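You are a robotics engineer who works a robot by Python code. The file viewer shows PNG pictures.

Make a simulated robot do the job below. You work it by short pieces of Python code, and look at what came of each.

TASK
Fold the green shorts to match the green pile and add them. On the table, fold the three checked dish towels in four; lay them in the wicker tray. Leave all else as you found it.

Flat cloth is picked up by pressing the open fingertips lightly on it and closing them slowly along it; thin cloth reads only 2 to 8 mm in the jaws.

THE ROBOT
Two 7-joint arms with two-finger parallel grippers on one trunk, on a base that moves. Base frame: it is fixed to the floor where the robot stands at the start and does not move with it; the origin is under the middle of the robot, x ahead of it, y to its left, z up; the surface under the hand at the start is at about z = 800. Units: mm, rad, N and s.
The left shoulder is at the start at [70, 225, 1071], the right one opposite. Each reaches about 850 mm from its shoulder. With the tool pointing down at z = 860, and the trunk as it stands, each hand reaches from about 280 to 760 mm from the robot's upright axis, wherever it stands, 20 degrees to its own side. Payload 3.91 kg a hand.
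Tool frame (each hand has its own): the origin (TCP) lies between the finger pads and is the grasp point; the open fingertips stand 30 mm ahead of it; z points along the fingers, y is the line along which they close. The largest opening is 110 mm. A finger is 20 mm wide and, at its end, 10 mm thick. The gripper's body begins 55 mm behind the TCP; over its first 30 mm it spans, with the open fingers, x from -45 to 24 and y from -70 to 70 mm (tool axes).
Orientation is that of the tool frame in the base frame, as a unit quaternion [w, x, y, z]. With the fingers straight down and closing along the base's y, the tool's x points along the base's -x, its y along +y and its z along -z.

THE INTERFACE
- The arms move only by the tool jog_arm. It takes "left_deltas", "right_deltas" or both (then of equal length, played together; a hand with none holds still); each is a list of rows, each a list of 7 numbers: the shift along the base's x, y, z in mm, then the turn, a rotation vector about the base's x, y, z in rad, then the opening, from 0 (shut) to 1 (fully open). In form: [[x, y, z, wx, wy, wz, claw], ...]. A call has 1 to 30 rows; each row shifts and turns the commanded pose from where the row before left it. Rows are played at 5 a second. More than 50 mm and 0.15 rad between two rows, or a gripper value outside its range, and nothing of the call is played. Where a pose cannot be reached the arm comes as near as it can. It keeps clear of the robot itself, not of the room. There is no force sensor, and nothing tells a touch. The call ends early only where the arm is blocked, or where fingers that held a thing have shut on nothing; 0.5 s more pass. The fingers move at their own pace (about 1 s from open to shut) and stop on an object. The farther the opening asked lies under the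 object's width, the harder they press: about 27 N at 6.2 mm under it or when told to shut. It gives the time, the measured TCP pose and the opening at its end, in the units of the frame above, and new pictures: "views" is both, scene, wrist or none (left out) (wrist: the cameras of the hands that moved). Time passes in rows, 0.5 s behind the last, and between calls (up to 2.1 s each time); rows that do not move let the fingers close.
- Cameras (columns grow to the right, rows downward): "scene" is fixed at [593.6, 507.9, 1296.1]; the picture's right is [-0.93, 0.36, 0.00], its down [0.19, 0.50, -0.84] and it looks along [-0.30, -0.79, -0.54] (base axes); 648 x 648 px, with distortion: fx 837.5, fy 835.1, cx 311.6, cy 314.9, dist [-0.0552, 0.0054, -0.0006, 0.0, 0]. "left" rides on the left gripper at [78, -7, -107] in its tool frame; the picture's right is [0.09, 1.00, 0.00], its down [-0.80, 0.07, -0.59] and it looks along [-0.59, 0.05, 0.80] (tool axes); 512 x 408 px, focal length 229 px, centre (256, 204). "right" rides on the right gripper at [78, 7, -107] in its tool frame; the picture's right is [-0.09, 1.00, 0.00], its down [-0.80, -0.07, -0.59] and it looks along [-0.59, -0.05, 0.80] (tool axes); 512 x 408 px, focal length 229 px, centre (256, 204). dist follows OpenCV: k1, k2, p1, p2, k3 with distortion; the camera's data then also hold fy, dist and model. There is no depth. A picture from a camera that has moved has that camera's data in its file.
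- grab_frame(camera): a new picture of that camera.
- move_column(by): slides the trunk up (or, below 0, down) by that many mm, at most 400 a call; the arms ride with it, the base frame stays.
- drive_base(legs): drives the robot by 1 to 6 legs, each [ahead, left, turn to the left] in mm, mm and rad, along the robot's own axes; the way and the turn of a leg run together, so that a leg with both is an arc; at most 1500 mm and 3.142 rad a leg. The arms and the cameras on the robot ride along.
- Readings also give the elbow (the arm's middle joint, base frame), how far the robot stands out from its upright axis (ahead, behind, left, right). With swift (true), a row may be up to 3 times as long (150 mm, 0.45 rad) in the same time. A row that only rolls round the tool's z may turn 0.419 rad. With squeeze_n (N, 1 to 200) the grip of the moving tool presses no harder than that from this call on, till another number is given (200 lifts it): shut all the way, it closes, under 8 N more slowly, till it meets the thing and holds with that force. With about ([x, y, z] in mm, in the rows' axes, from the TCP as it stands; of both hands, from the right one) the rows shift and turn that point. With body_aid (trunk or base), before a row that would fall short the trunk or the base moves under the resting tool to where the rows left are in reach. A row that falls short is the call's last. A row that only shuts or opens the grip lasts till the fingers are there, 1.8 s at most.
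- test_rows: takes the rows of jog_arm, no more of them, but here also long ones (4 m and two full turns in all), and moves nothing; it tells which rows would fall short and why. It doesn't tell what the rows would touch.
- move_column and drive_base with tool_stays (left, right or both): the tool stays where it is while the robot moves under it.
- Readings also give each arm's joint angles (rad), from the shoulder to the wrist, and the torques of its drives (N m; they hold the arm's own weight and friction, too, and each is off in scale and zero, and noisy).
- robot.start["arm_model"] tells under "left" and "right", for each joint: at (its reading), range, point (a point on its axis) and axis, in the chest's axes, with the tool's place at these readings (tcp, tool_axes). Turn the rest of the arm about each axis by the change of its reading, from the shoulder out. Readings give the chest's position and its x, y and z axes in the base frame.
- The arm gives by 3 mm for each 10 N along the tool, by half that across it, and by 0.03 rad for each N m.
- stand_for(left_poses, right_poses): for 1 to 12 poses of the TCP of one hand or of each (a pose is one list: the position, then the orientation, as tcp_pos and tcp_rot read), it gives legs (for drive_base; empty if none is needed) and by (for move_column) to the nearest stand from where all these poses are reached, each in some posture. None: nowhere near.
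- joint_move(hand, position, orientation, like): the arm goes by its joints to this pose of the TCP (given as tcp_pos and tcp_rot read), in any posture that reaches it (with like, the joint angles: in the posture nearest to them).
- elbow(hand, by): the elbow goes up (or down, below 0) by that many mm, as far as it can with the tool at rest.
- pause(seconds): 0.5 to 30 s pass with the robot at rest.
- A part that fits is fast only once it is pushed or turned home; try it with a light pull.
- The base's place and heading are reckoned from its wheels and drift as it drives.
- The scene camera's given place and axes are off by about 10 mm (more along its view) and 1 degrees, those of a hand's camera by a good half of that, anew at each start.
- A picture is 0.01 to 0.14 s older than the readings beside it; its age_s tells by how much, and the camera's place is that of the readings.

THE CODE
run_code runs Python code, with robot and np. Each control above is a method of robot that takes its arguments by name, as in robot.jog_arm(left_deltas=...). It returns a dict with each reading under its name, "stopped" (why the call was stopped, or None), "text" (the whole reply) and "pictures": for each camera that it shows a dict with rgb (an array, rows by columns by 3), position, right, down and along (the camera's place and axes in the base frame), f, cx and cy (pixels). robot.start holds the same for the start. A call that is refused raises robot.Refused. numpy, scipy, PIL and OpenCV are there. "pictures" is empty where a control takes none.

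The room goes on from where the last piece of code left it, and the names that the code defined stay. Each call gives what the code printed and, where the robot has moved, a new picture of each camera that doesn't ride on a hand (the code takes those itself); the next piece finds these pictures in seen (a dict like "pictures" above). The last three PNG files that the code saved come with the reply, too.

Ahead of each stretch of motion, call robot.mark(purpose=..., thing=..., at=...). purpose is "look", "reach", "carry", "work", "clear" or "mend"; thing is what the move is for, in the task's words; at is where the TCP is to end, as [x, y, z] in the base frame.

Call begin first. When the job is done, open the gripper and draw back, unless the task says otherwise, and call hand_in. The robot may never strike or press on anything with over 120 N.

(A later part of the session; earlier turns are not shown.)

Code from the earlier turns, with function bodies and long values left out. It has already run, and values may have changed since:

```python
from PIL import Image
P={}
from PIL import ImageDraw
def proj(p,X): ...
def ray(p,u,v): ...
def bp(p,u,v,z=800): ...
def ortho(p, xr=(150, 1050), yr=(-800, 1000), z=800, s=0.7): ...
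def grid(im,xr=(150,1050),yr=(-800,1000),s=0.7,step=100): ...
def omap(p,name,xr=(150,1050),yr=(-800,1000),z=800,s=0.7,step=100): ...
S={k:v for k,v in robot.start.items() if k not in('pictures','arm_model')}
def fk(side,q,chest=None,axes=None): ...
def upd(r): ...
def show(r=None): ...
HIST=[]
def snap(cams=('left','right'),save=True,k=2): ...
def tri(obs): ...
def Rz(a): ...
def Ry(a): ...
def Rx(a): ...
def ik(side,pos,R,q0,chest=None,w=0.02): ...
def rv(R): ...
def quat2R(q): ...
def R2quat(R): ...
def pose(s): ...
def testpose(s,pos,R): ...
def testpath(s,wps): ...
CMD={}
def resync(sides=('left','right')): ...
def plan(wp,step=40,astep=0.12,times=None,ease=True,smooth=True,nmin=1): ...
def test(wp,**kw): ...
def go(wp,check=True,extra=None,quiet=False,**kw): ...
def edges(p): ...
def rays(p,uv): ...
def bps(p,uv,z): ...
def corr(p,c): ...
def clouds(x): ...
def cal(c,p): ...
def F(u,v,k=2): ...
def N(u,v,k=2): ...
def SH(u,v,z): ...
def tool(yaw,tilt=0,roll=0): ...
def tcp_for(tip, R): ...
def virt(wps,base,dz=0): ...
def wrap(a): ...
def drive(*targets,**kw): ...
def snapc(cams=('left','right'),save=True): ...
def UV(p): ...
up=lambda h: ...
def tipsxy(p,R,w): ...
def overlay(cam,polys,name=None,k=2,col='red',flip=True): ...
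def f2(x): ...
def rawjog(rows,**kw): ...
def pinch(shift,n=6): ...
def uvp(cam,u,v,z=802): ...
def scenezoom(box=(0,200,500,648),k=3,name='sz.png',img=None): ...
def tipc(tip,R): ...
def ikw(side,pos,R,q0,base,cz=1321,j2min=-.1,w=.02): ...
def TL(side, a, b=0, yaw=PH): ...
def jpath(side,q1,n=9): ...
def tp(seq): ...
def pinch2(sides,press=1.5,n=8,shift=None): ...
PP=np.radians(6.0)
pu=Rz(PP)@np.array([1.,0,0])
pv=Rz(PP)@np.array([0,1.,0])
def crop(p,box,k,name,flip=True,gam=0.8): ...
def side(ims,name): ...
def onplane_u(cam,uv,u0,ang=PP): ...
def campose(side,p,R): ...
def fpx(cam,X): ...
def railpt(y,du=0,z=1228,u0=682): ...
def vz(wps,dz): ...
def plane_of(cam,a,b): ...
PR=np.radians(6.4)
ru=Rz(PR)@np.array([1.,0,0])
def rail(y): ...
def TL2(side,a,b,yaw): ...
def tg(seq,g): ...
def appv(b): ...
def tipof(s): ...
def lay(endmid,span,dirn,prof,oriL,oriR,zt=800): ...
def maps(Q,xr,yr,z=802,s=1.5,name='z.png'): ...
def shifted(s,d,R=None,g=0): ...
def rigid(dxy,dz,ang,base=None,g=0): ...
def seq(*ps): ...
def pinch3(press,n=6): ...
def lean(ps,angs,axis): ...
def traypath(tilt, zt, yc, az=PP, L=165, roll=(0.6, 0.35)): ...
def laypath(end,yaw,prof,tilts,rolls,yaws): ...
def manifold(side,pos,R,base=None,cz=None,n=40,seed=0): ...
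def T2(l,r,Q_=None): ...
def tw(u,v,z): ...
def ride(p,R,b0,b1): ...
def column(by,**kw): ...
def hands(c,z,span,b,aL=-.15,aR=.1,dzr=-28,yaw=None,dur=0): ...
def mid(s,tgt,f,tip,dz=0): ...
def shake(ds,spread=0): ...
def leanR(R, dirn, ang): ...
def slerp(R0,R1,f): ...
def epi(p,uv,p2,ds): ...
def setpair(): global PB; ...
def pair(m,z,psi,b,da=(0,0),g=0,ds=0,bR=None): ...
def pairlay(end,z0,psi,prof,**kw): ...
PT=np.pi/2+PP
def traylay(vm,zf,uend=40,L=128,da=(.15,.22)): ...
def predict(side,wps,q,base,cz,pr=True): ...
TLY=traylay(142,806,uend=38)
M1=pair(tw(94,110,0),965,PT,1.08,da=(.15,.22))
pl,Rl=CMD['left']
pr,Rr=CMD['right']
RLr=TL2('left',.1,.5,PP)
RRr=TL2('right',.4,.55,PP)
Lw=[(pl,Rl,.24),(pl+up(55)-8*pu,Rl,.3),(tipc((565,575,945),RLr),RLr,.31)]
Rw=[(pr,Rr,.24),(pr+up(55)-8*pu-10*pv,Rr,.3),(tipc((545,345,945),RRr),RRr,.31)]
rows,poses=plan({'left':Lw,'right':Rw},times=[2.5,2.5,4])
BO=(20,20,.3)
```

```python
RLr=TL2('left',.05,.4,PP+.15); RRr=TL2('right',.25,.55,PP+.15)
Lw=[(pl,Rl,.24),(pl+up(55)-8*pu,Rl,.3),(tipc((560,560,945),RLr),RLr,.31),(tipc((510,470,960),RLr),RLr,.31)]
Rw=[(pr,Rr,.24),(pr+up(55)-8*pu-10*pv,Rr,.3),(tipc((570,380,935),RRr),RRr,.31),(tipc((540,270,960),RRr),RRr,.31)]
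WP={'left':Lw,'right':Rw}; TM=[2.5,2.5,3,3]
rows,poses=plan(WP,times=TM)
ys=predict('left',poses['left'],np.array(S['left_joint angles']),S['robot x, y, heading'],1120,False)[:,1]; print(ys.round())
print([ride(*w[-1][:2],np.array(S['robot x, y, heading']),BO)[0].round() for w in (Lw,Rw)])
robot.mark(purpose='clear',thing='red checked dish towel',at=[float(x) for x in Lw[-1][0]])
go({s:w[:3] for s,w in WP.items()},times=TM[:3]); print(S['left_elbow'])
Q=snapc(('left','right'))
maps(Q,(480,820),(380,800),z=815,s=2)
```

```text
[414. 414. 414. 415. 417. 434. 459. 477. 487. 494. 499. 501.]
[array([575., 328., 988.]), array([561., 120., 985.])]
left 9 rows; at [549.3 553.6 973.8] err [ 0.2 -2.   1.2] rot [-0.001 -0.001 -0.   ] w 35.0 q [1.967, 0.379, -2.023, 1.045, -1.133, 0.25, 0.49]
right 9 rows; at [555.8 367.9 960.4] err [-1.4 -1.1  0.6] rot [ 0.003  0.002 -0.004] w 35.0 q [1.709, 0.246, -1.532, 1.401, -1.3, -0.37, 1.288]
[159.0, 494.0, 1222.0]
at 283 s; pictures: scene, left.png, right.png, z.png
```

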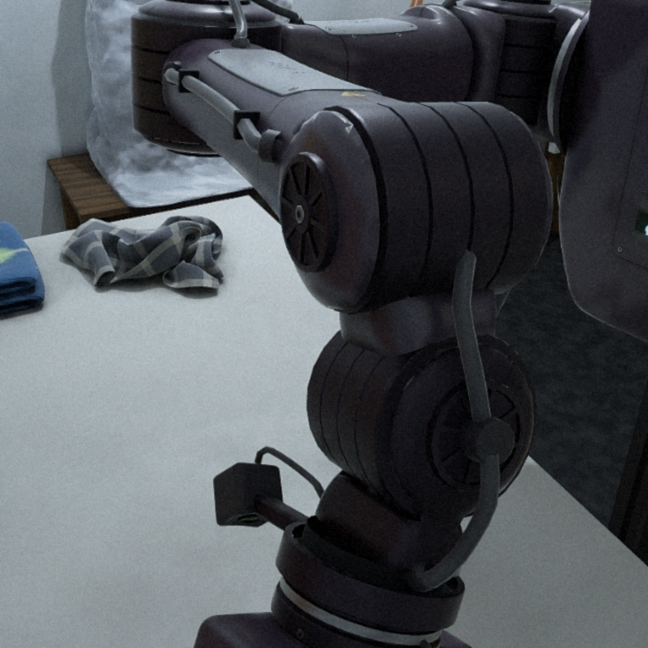

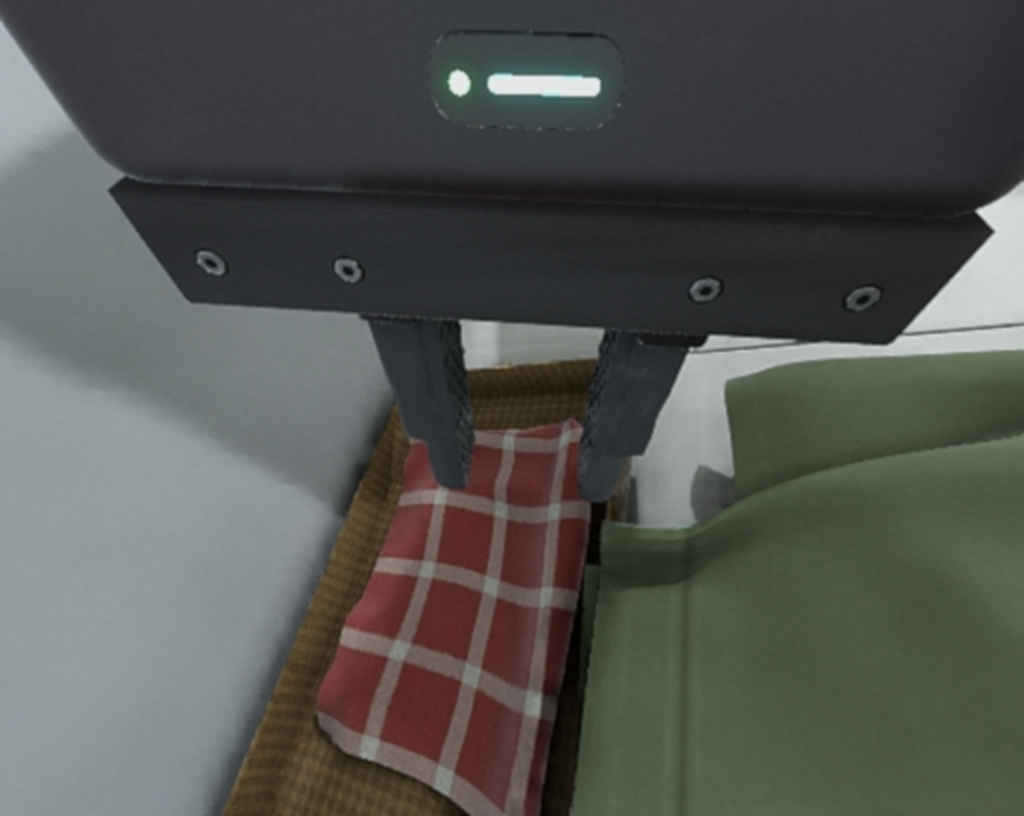

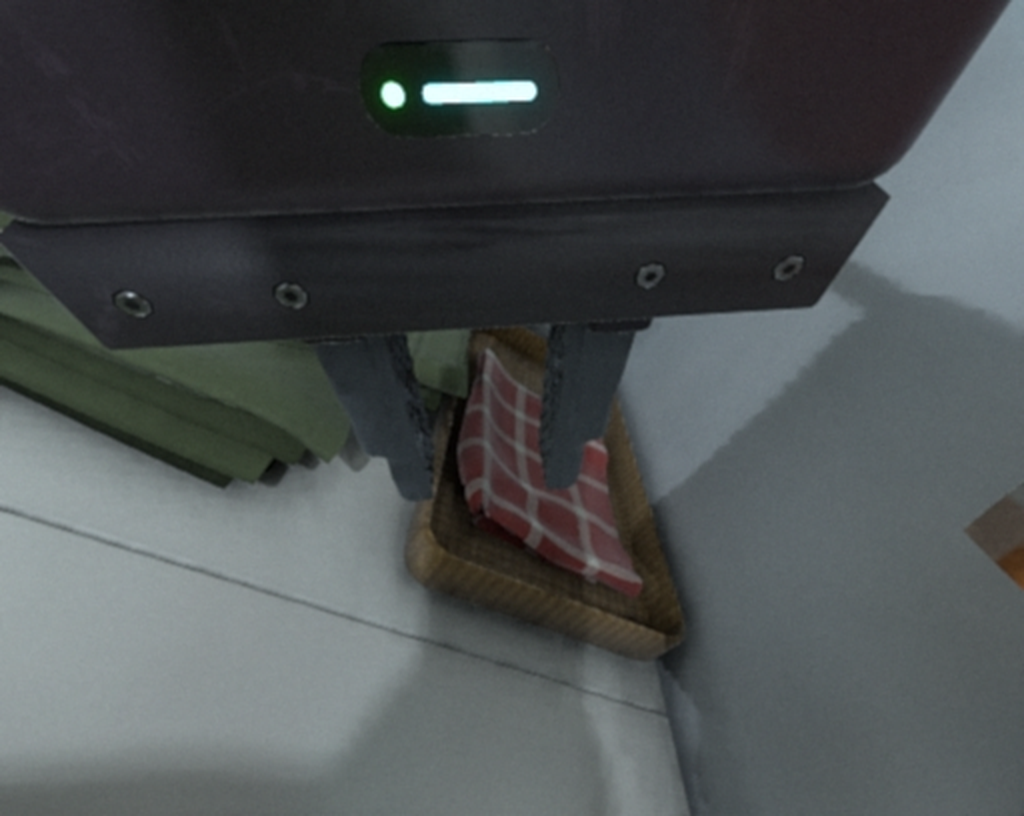

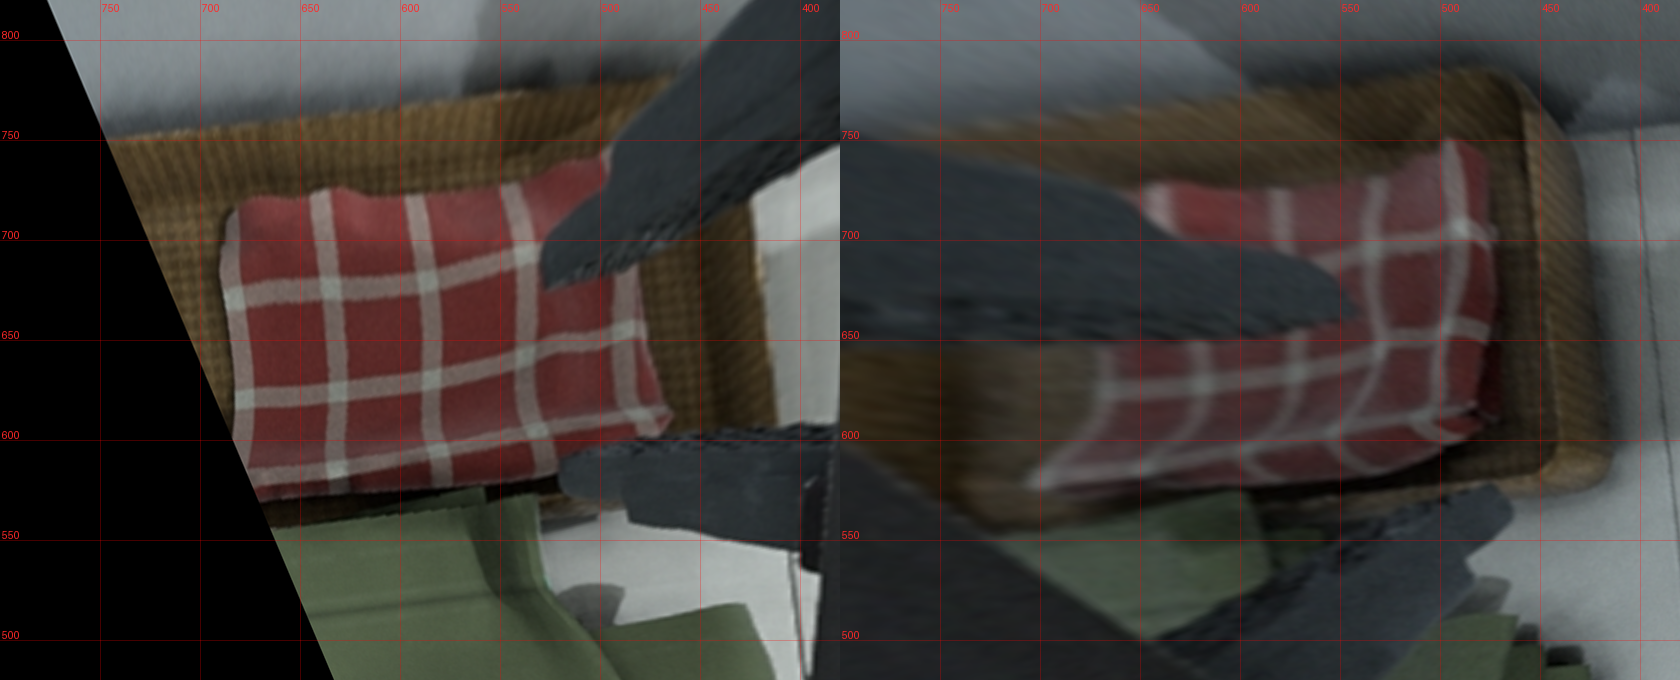

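```python
BO=(18,30,.26); BR=.9
RLo=TL2('left',0,BR,PR); RRo=TL2('right',.1,BR,PR)
robot.mark(purpose='reach',thing='orange checked dish towel',at=[float(x) for x in tipc(rail(310)+14*appv(BR),RLo)])
go({s:w[3:] for s,w in WP.items()}); print(S['left_elbow'])
print([ride(*CMD[s],np.array(S['robot x, y, heading']),BO)[0].round() for s in CMD])
drive(BO)
tl,tr=tipof('left'),tipof('right'); print(tl,tr,rail(tl[1]),rail(tr[1]))
for s in CMD:
    p,R=CMD[s]; print(s,[(p+R@np.array(c)).round() for c in ([24,70,-55],[24,-70,-55],[-45,70,-55],[-45,-70,-55],[78,0,-107])])
```

```text
left 4 rows; at [499.7 464.3 988.1] err [ 0.6 -1.3  0.5] rot [-0.001 -0.001 -0.   ] w 35.0 q [2.049, 0.494, -1.915, 1.491, -1.227, 0.113, 0.773]
right 4 rows; at [526.7 258.1 984.7] err [-0.5 -0.9 -0.1] rot [ 0.003  0.002 -0.004] w 35.0 q [1.967, 0.567, -1.724, 1.911, -1.265, -0.216, 1.525]
[126.0, 511.0, 1241.0]
[array([585., 316., 988.]), array([563., 108., 985.])]
base [17.5   29.8    0.262] stopped None t 286.8 L [585.0, 316.0, 987.7] R [561.6, 109.5, 985.2] 35.0 35.0
[596.705 317.623 960.125] [576.716 117.084 960.421] [ 653.467  317.623 1218.   ] [ 675.962  117.084 1218.   ]
left [array([ 627.,  338., 1067.]), array([ 498.,  336., 1012.]), array([ 629.,  269., 1064.]), array([ 501.,  267., 1009.]), array([ 541.,  388., 1090.])]
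right [array([478.,  72., 989.]), array([ 597.,   73., 1062.]), array([ 468.,  139., 1004.]), array([ 587.,  140., 1077.]), array([ 518.,    7., 1057.])]
at 287 s; pictures: scene
```

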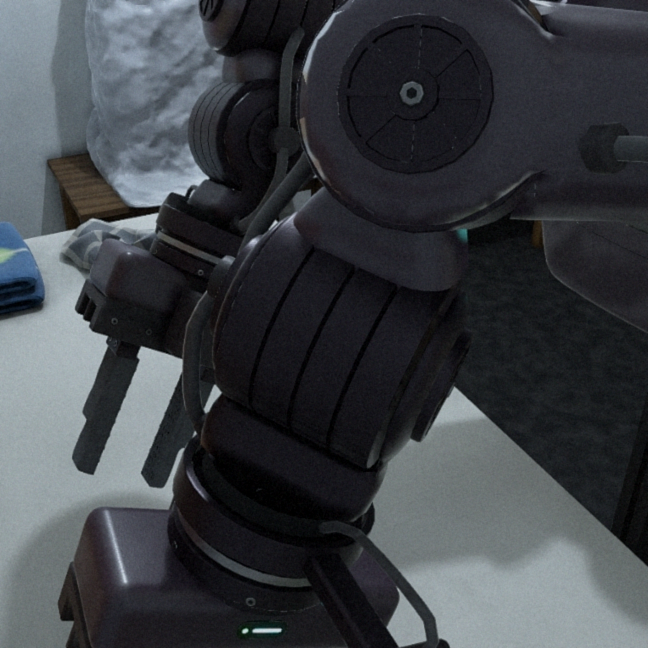

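```python
DZ=280
PG={'left':[(tipc(rail(310)-72*appv(BR)-up(DZ),RLo),RLo,.31)],'right':[(tipc(rail(84)-72*appv(BR)-up(DZ),RRo),RRo,.31)]}
go(PG); print(S['left_elbow']); column(DZ)
Q=snapc(('left','right','scene'),save=False)
def drawrail(c):
    I=Image.fromarray(P[c]['rgb'][::-1,::-1]).resize((1024,816),Image.LANCZOS); D=ImageDraw.Draw(I)
    for y in range(-100,520,20):
        x,z=proj(Q[c],rail(y))
        if z>20:
            u,v=(512-x[0])*2,(408-x[1])*2; D.ellipse([u-2,v-2,u+2,v+2],fill='cyan'); D.text((u+4,v-4),str(y),fill='blue')
    I.save(c+'.png')
drawrail('left'); drawrail('right')
```

```text
left 6 rows; at [ 574.6  298.9 1001.5] err [-0.3 -2.2  0.1] rot [-0.004  0.003  0.006] w 35.0 q [2.021, 0.728, -1.901, 1.937, -0.96, -0.475, 0.986]
right 6 rows; at [ 600.6   70.5 1001.2] err [-0.1 -1.6 -0.1] rot [0.002 0.003 0.003] w 35.0 q [2.004, 0.63, -1.824, 2.009, -1.248, -0.571, 1.433]
[189.0, 500.0, 1218.0]
chest [25.1, 31.9, 1400.8] stopped None [('left', array([ 0.2, -1.5, -0.3])), ('right', array([ 0.4, -0.6, -0.9]))]
at 293 s; pictures: scene, left.png, right.png
```

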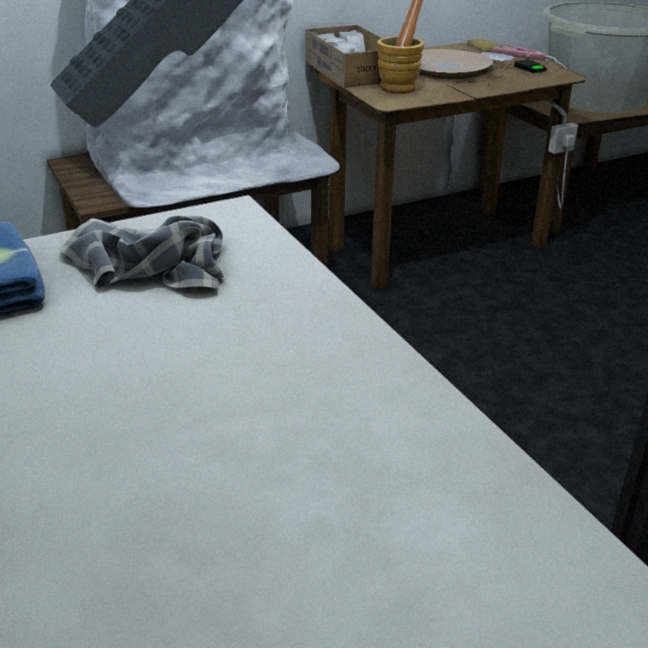

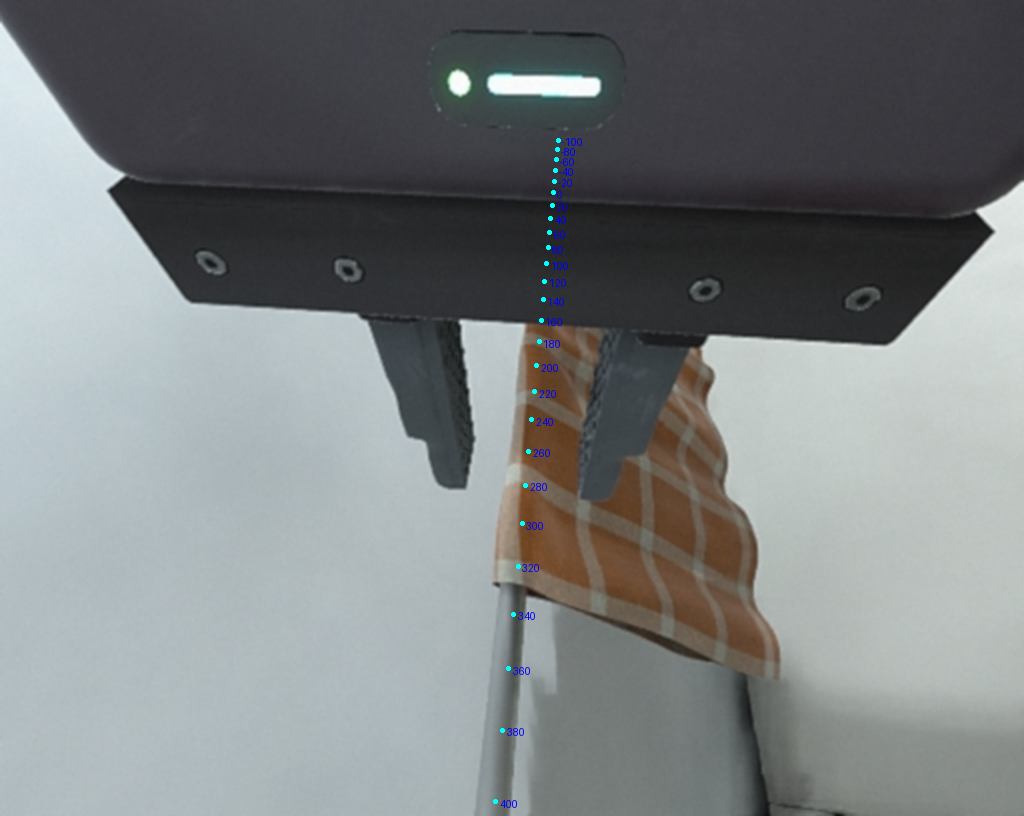

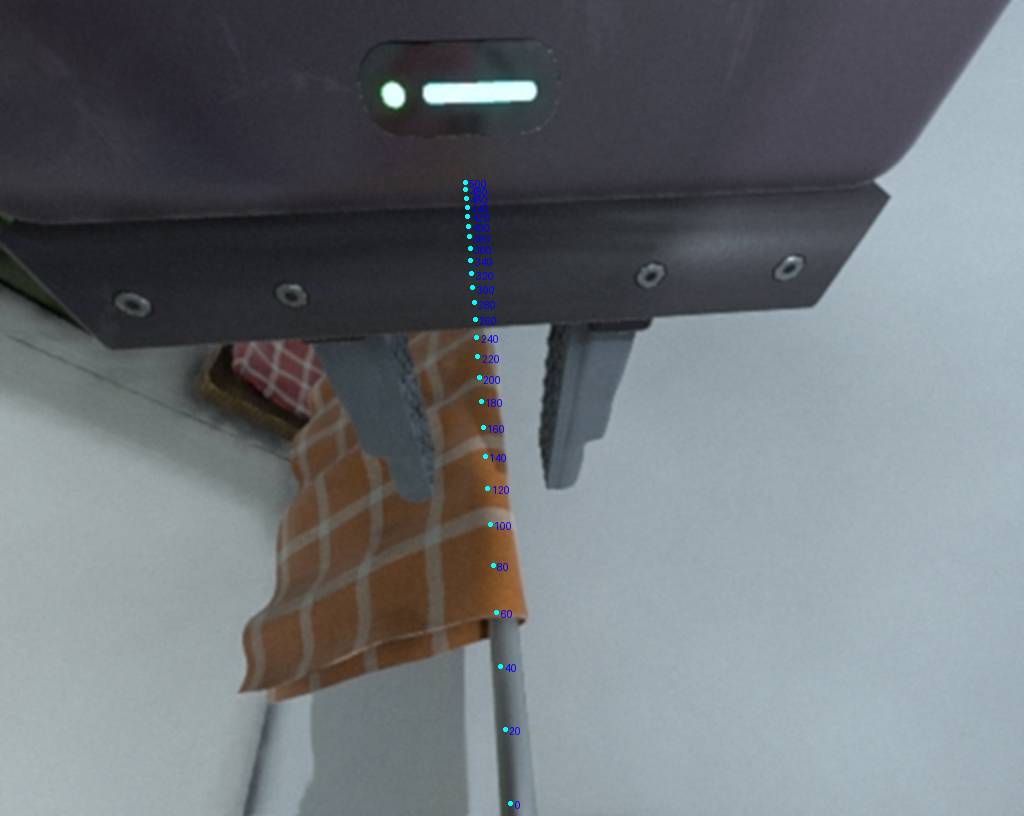

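```python
old=[cal(c,p) for t,c,p in HIST if c=='right' and 231<t<234][-1]
print('front',tri([(old,*F(338,697)),(Q['right'],*F(240,691))])); print('back',tri([(old,*F(360,727)),(Q['right'],*F(272,701))]))
# rail offset across the jaws, per hand
for c,uv,y in (('left',(508,669),360),('right',(509,667),40)):
    d=ray(Q[c],*F(*uv)); X=rail(y); t=(X-Q[c]['position'])@appv(BR)/(d@appv(BR)); Xm=Q[c]['position']+t*d
    cl=Rz(PR)@np.array([np.cos(BR),0,np.sin(BR)]); print(c,(Xm-X)@cl)
```

```text
Traceback (most recent call last):
  File "code149", line 1, in <module>
    old=[cal(c,p) for t,c,p in HIST if c=='right' and 231<t<234][-1]
        ~~~~~~~~~~~~~~~~~~~~~~~~~~~~~~~~~~~~~~~~~~~~~~~~~~~~~~~~^^^^
IndexError: list index out of range
at 293 s; pictures: none, as the robot has not moved
```

```python
c_=[(t,cal(c,p)) for t,c,p in HIST if c=='right' and 225<t<240]
print([(t,p['position'].round()) for t,p in c_])
old=[p for t,p in c_ if p['position'][2]>1280][-1]
print('front',tri([(old,*F(338,697)),(Q['right'],*F(240,691))])); print('back',tri([(old,*F(360,727)),(Q['right'],*F(272,701))]))
cl=Rz(PR)@np.array([np.cos(BR),0,np.sin(BR)])
for c,uv,y in (('left',(508,669),360),('right',(509,667),40)):
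    d=ray(Q[c],*F(*uv)); X=rail(y); t=(X-Q[c]['position'])@appv(BR)/(d@appv(BR)); Xm=Q[c]['position']+t*d
    print(c,(Xm-X)@cl)
```

```text
[(226.4, array([ 385.,   52., 1035.])), (230.2, array([ 587.,  -66., 1321.])), (237.6, array([ 459., -137., 1111.]))]
front (array([ 668.832,   64.257, 1038.637]), [array([ 0.5, -0.1]), array([-0.5,  0.3])])
back (array([ 693.899,   65.603, 1027.462]), [array([-0.4,  0.1]), array([ 0.3, -0.1])])
left 0.192035189391967
right 3.2312555173791537
at 293 s; pictures: none, as the robot has not moved
```

```python
BL,BRr=1.38,.38
RLo=TL2('left',0,BL,PR); RRo=TL2('right',.1,BRr,PR)
dR=3.2*cl
GL=rail(302); GRr=rail(83)+dR
PG={'left':[(tipc(GL-38*appv(BL),RLo),RLo,.31)],'right':[(tipc(GRr-38*appv(BRr),RRo),RRo,.31)]}
full={'left':PG['left']+[(tipc(GL+14*appv(BL),RLo),RLo,.31)],'right':PG['right']+[(tipc(GRr+14*appv(BRr),RRo),RRo,.31)]}
t=test(full); print(t)
if 'every row' in t:
    go(PG); print(S['left_elbow']); Q=snapc(('left','right'),save=False); drawrail('left'); drawrail('right')
```

```text
7 rows: every row is in reach
left 6 rows; at [ 589.8  293.9 1231.2] err [ 0.9 -0.7  0.3] rot [-0.004  0.002 -0.001] w 35.0 q [1.883, 0.71, -2.353, 1.998, 0.264, -1.014, 0.3]
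right 6 rows; at [ 657.3   77.1 1283.1] err [ 0.2 -0.3 -0.4] rot [-0.002 -0.004  0.003] w 35.0 q [2.044, 0.447, -1.878, 1.415, -1.274, 0.133, 1.114]
[203.0, 503.0, 1461.0]
at 295 s; pictures: scene, left.png, right.png
```

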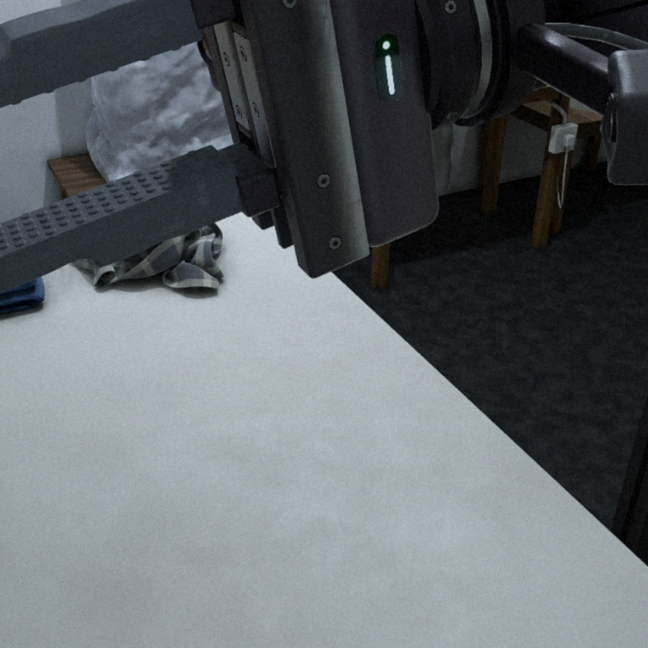

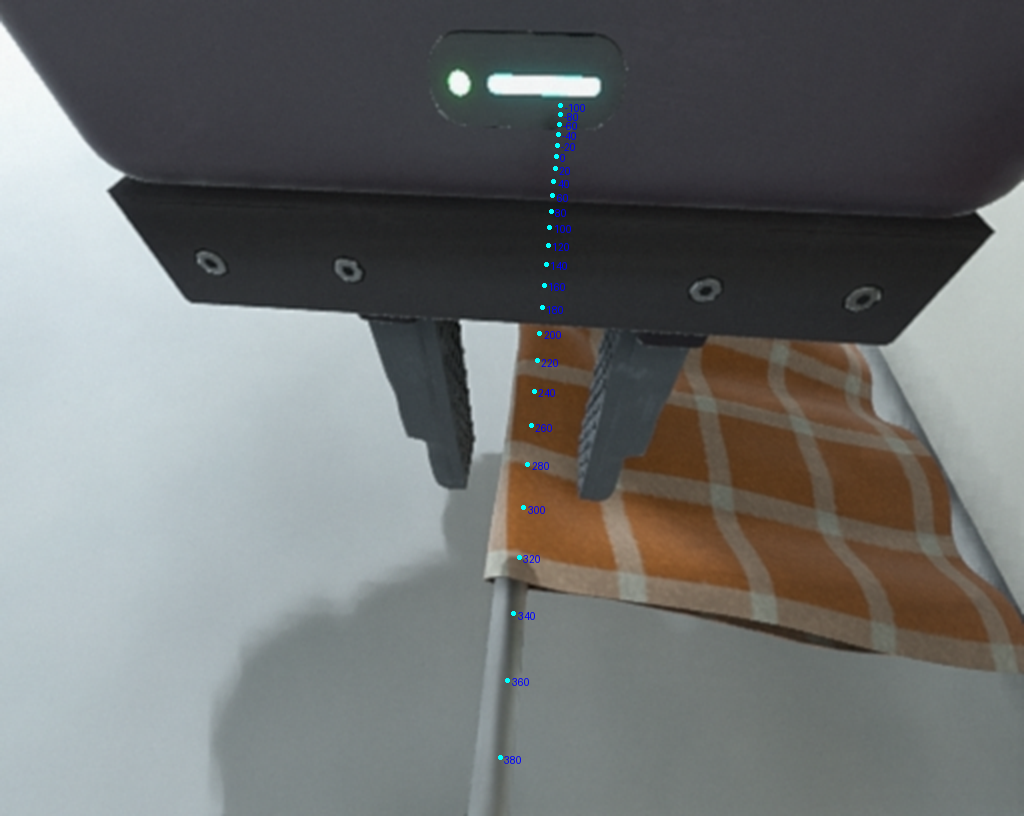

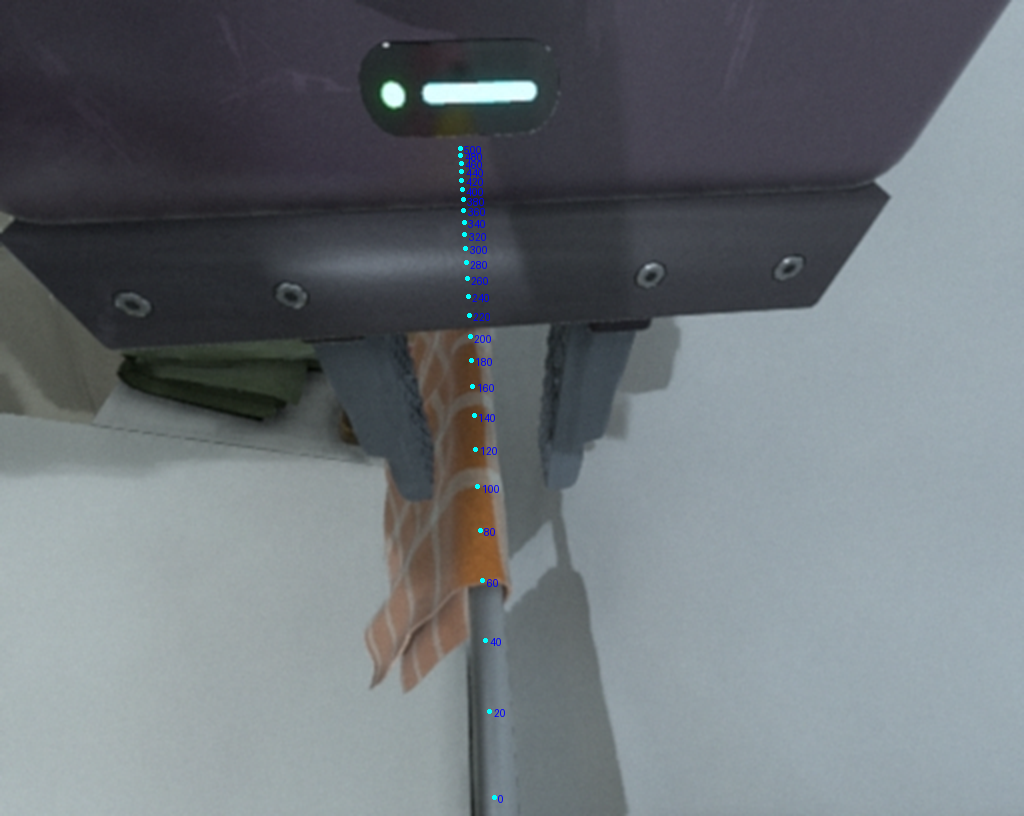

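```python
GL=rail(302)+[-4,0,3.5]; GRr=rail(83)+[-1,0,5]
go({'left':[(tipc(GL+14*appv(BL),RLo),RLo,.31)],'right':[(tipc(GRr+14*appv(BRr),RRo),RRo,.31)]},times=[3])
rawjog({s:[[0,0,0,0,0,0,0]] for s in CMD},squeeze_n=10)
Q=snapc(('left','right'))
```

```text
left 4 rows; at [ 635.6  298.9 1224.4] err [-0.  -1.3 -0.1] rot [-0.004  0.002 -0.001] w 35.0 q [1.726, 0.691, -2.171, 1.822, 0.204, -0.92, 0.251]
right 4 rows; at [ 673.5   78.9 1237.4] err [ 0.2 -0.5 -0.3] rot [-0.002 -0.004  0.003] w 35.0 q [1.96, 0.431, -1.915, 1.372, -1.194, 0.084, 1.091]
left at [ 635.6  299.2 1224. ] err [-0.  -1.  -0.5] w 14.5 stopped None
right at [ 671.5   78.7 1236.6] err [-1.8 -0.7 -1.1] w 14.5 stopped None
at 299 s; pictures: scene, left.png, right.png
```

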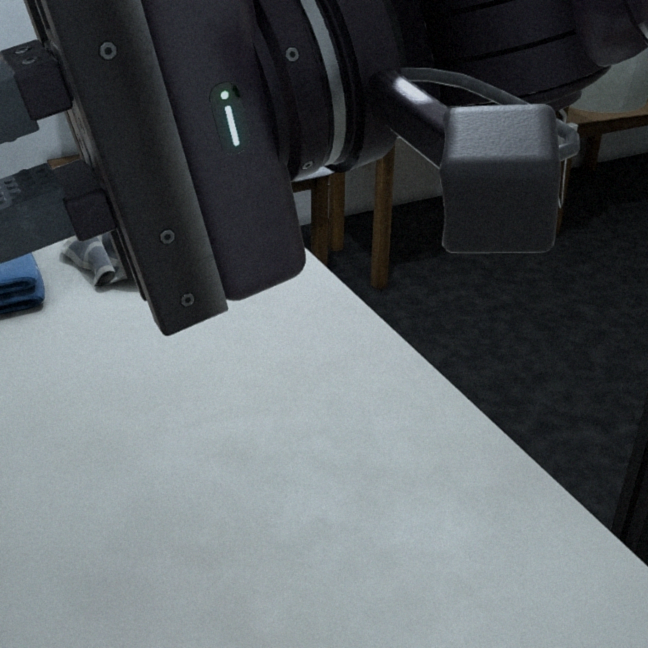

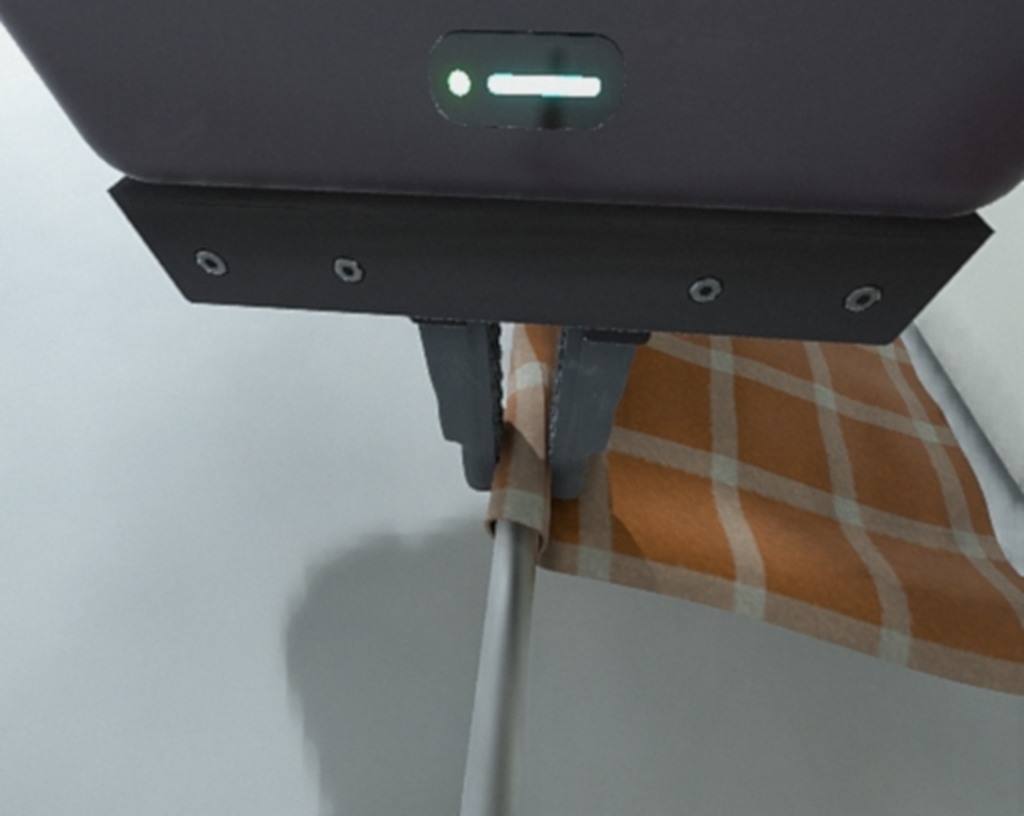

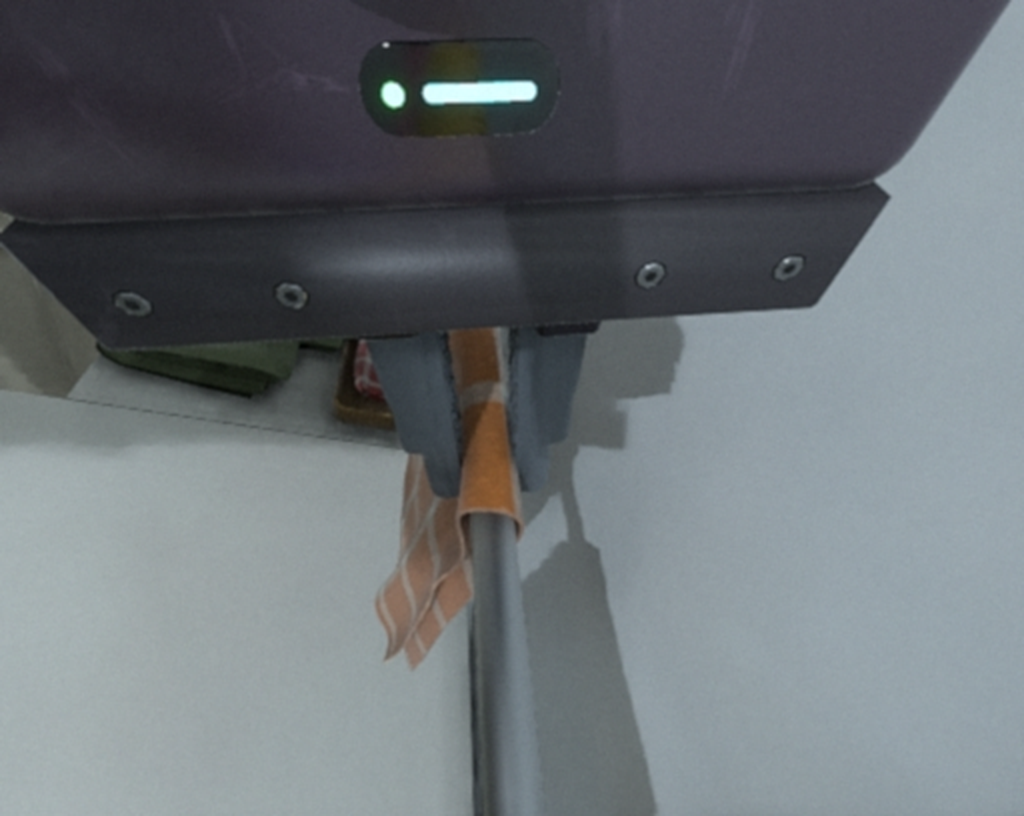

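```python
rawjog({'left':[list(-4*appv(BL))+[0,0,0,0]]*7,'right':[list(-4*appv(BRr))+[0,0,0,0]]*7})
Q=snapc(('left','right'))
```

```text
left at [ 608.6  295.7 1230.1] err [ 0.3 -1.5  0.3] w 2.5 stopped None
right at [ 663.1   77.  1263.7] err [ 0.1 -1.2 -0. ] w 2.8 stopped None
at 304 s; pictures: scene, left.png, right.png
```

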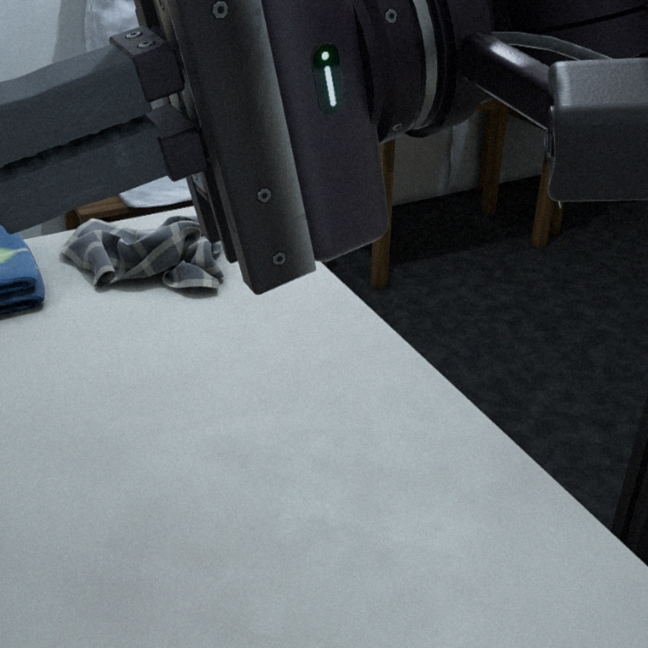

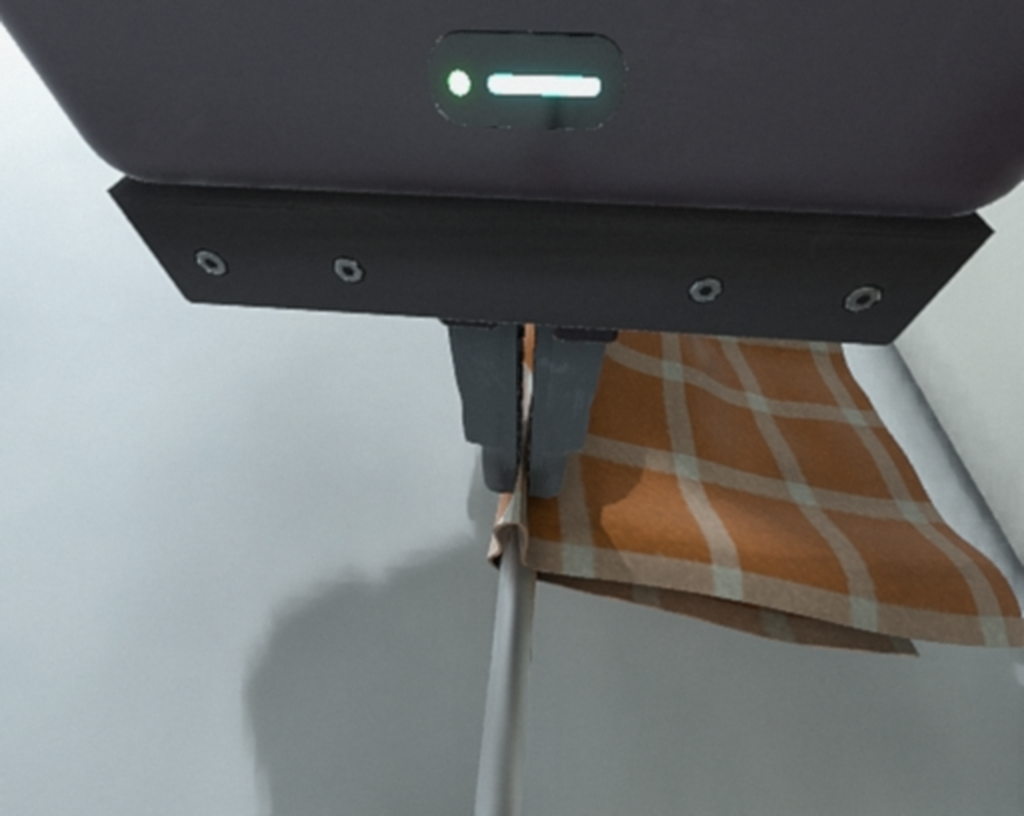

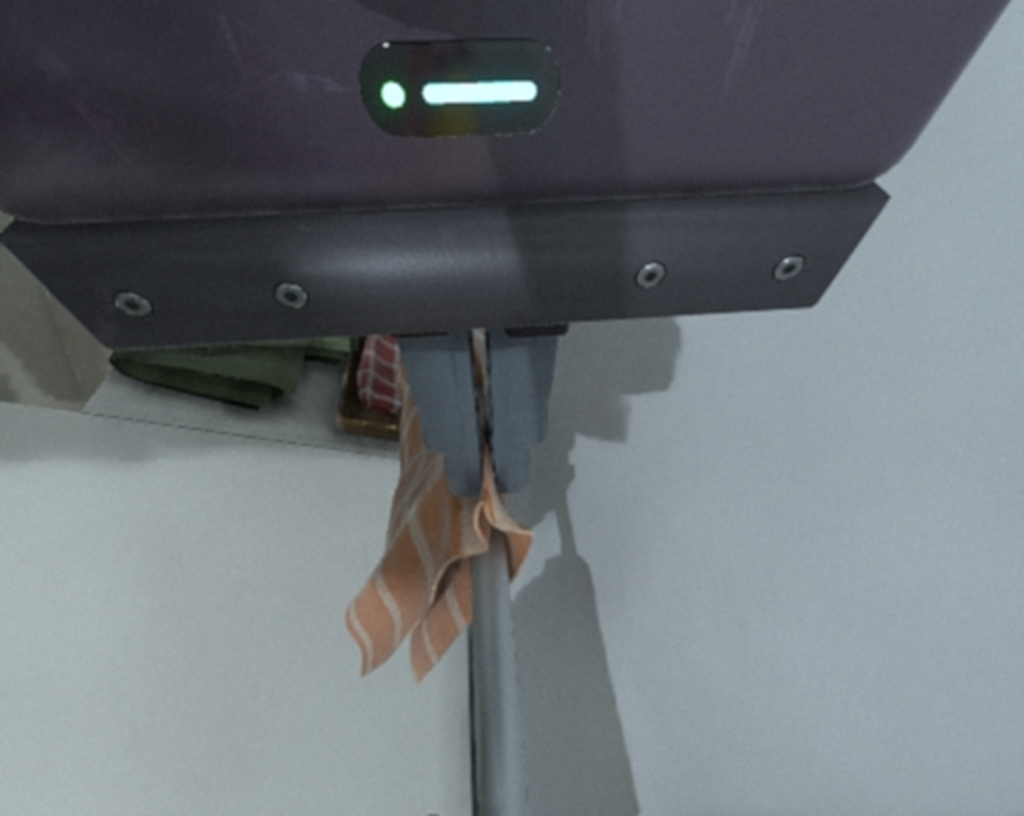

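```python
tl,tr=tipof('left'),tipof('right'); SP=np.linalg.norm((tl-tr)[:2]); cm=(tl+tr)/2; print(SP,cm,tl-tr)
YO=.45; uo=Rz(YO)@np.array([1.,0,0]); EO=np.array([408,100,0.])
def H(c,z,b,yaw,sp=None): return hands(c,z,sp or SP,b,aL=0,aR=.1,dzr=0,yaw=yaw)
r0=rail(cm[1])
O1=[H(r0-75*ru,1200,.85,PR),H(r0-160*ru,1095,.75,PR+.05)]
O2=[H(EO+d*uo,800+h,b,y) for d,h,b,y in [(205,215,.65,YO),(192,180,.62,YO),(150,158,.6,YO),(85,100,.55,YO),(25,42,.5,YO),(-8,13,.45,YO)]]
t=test(seq(*O1,*O2)); print(t)
predict('left',seq(*O1,*O2)['left'],np.array(S['left_joint angles']),S['robot x, y, heading'],1400);
```

```text
221.00898366782658 [ 655.592  191.444 1230.078] [-36.065 218.047 -11.846]
21 rows: every row is in reach
left [ 558.  290. 1220.] [ 1.97  0.69 -2.03  1.95 -0.85 -0.53  1.  ] 0.0 [ 200.  494. 1488.]
left [ 471.  279. 1117.] [ 1.82  0.71 -2.14  2.13 -0.84 -0.75  1.14] 0.0 [ 205.  501. 1450.]
left [ 528.  281. 1039.] [ 1.59  0.42 -2.06  1.68 -0.99 -0.68  1.4 ] 0.0 [ 270.  441. 1397.]
left [ 517.  275. 1004.] [ 1.53  0.4  -2.09  1.65 -0.93 -0.69  1.38] 0.0 [ 273.  435. 1380.]
left [480. 257. 983.] [ 1.48  0.39 -2.11  1.72 -0.96 -0.76  1.47] 0.0 [ 273.  432. 1365.]
left [422. 230. 926.] [ 1.34  0.33 -2.16  1.72 -0.92 -0.85  1.53] 0.0 [ 274.  417. 1325.]
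left [369. 204. 868.] [ 1.2   0.26 -2.23  1.67 -0.83 -0.92  1.55] 0.0 [ 271.  396. 1285.]
left [341. 190. 840.] [ 1.14  0.23 -2.26  1.63 -0.79 -0.91  1.54] 0.0 [ 266.  384. 1265.]
at 304 s; pictures: scene
```

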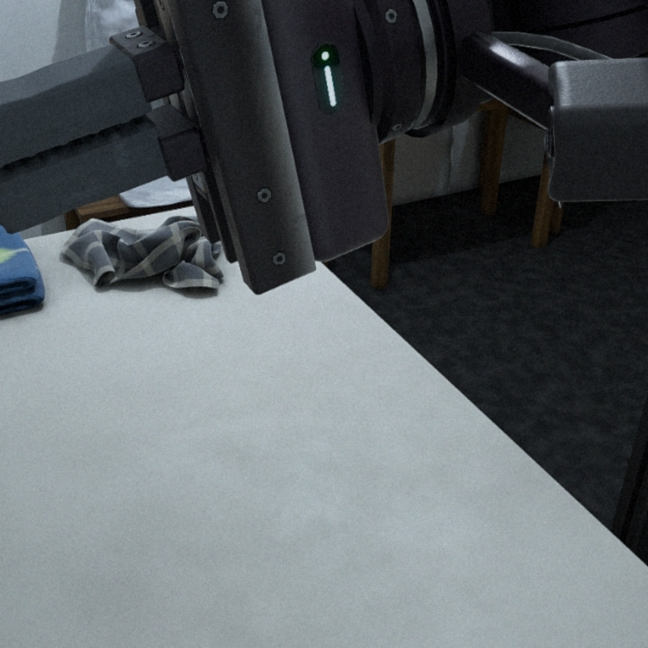

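```python
robot.mark(purpose='carry',thing='orange checked dish towel',at=[float(x) for x in O2[-1]['left'][0]])
O1[0]=H(r0-70*ru,1212,.85,PR)
go(seq(*O1),step=30,extra=dict(squeeze_n=200)); Q=snapc(('left','right','scene'))
```

```text
left 11 rows; at [ 470.1  278.4 1117.5] err [-0.5 -1.   0.5] rot [ 0.004  0.001 -0.002] w 2.5 q [1.552, 0.819, -1.822, 2.149, -0.991, -0.841, 1.026]
right 11 rows; at [ 506.2   56.8 1116.4] err [-0.6 -1.5 -0.4] rot [ 0.    -0.002 -0.006] w 2.5 q [1.824, 0.541, -2.108, 2.178, -1.073, -0.805, 1.613]
at 309 s; pictures: scene, left.png, right.png, scene.png
```

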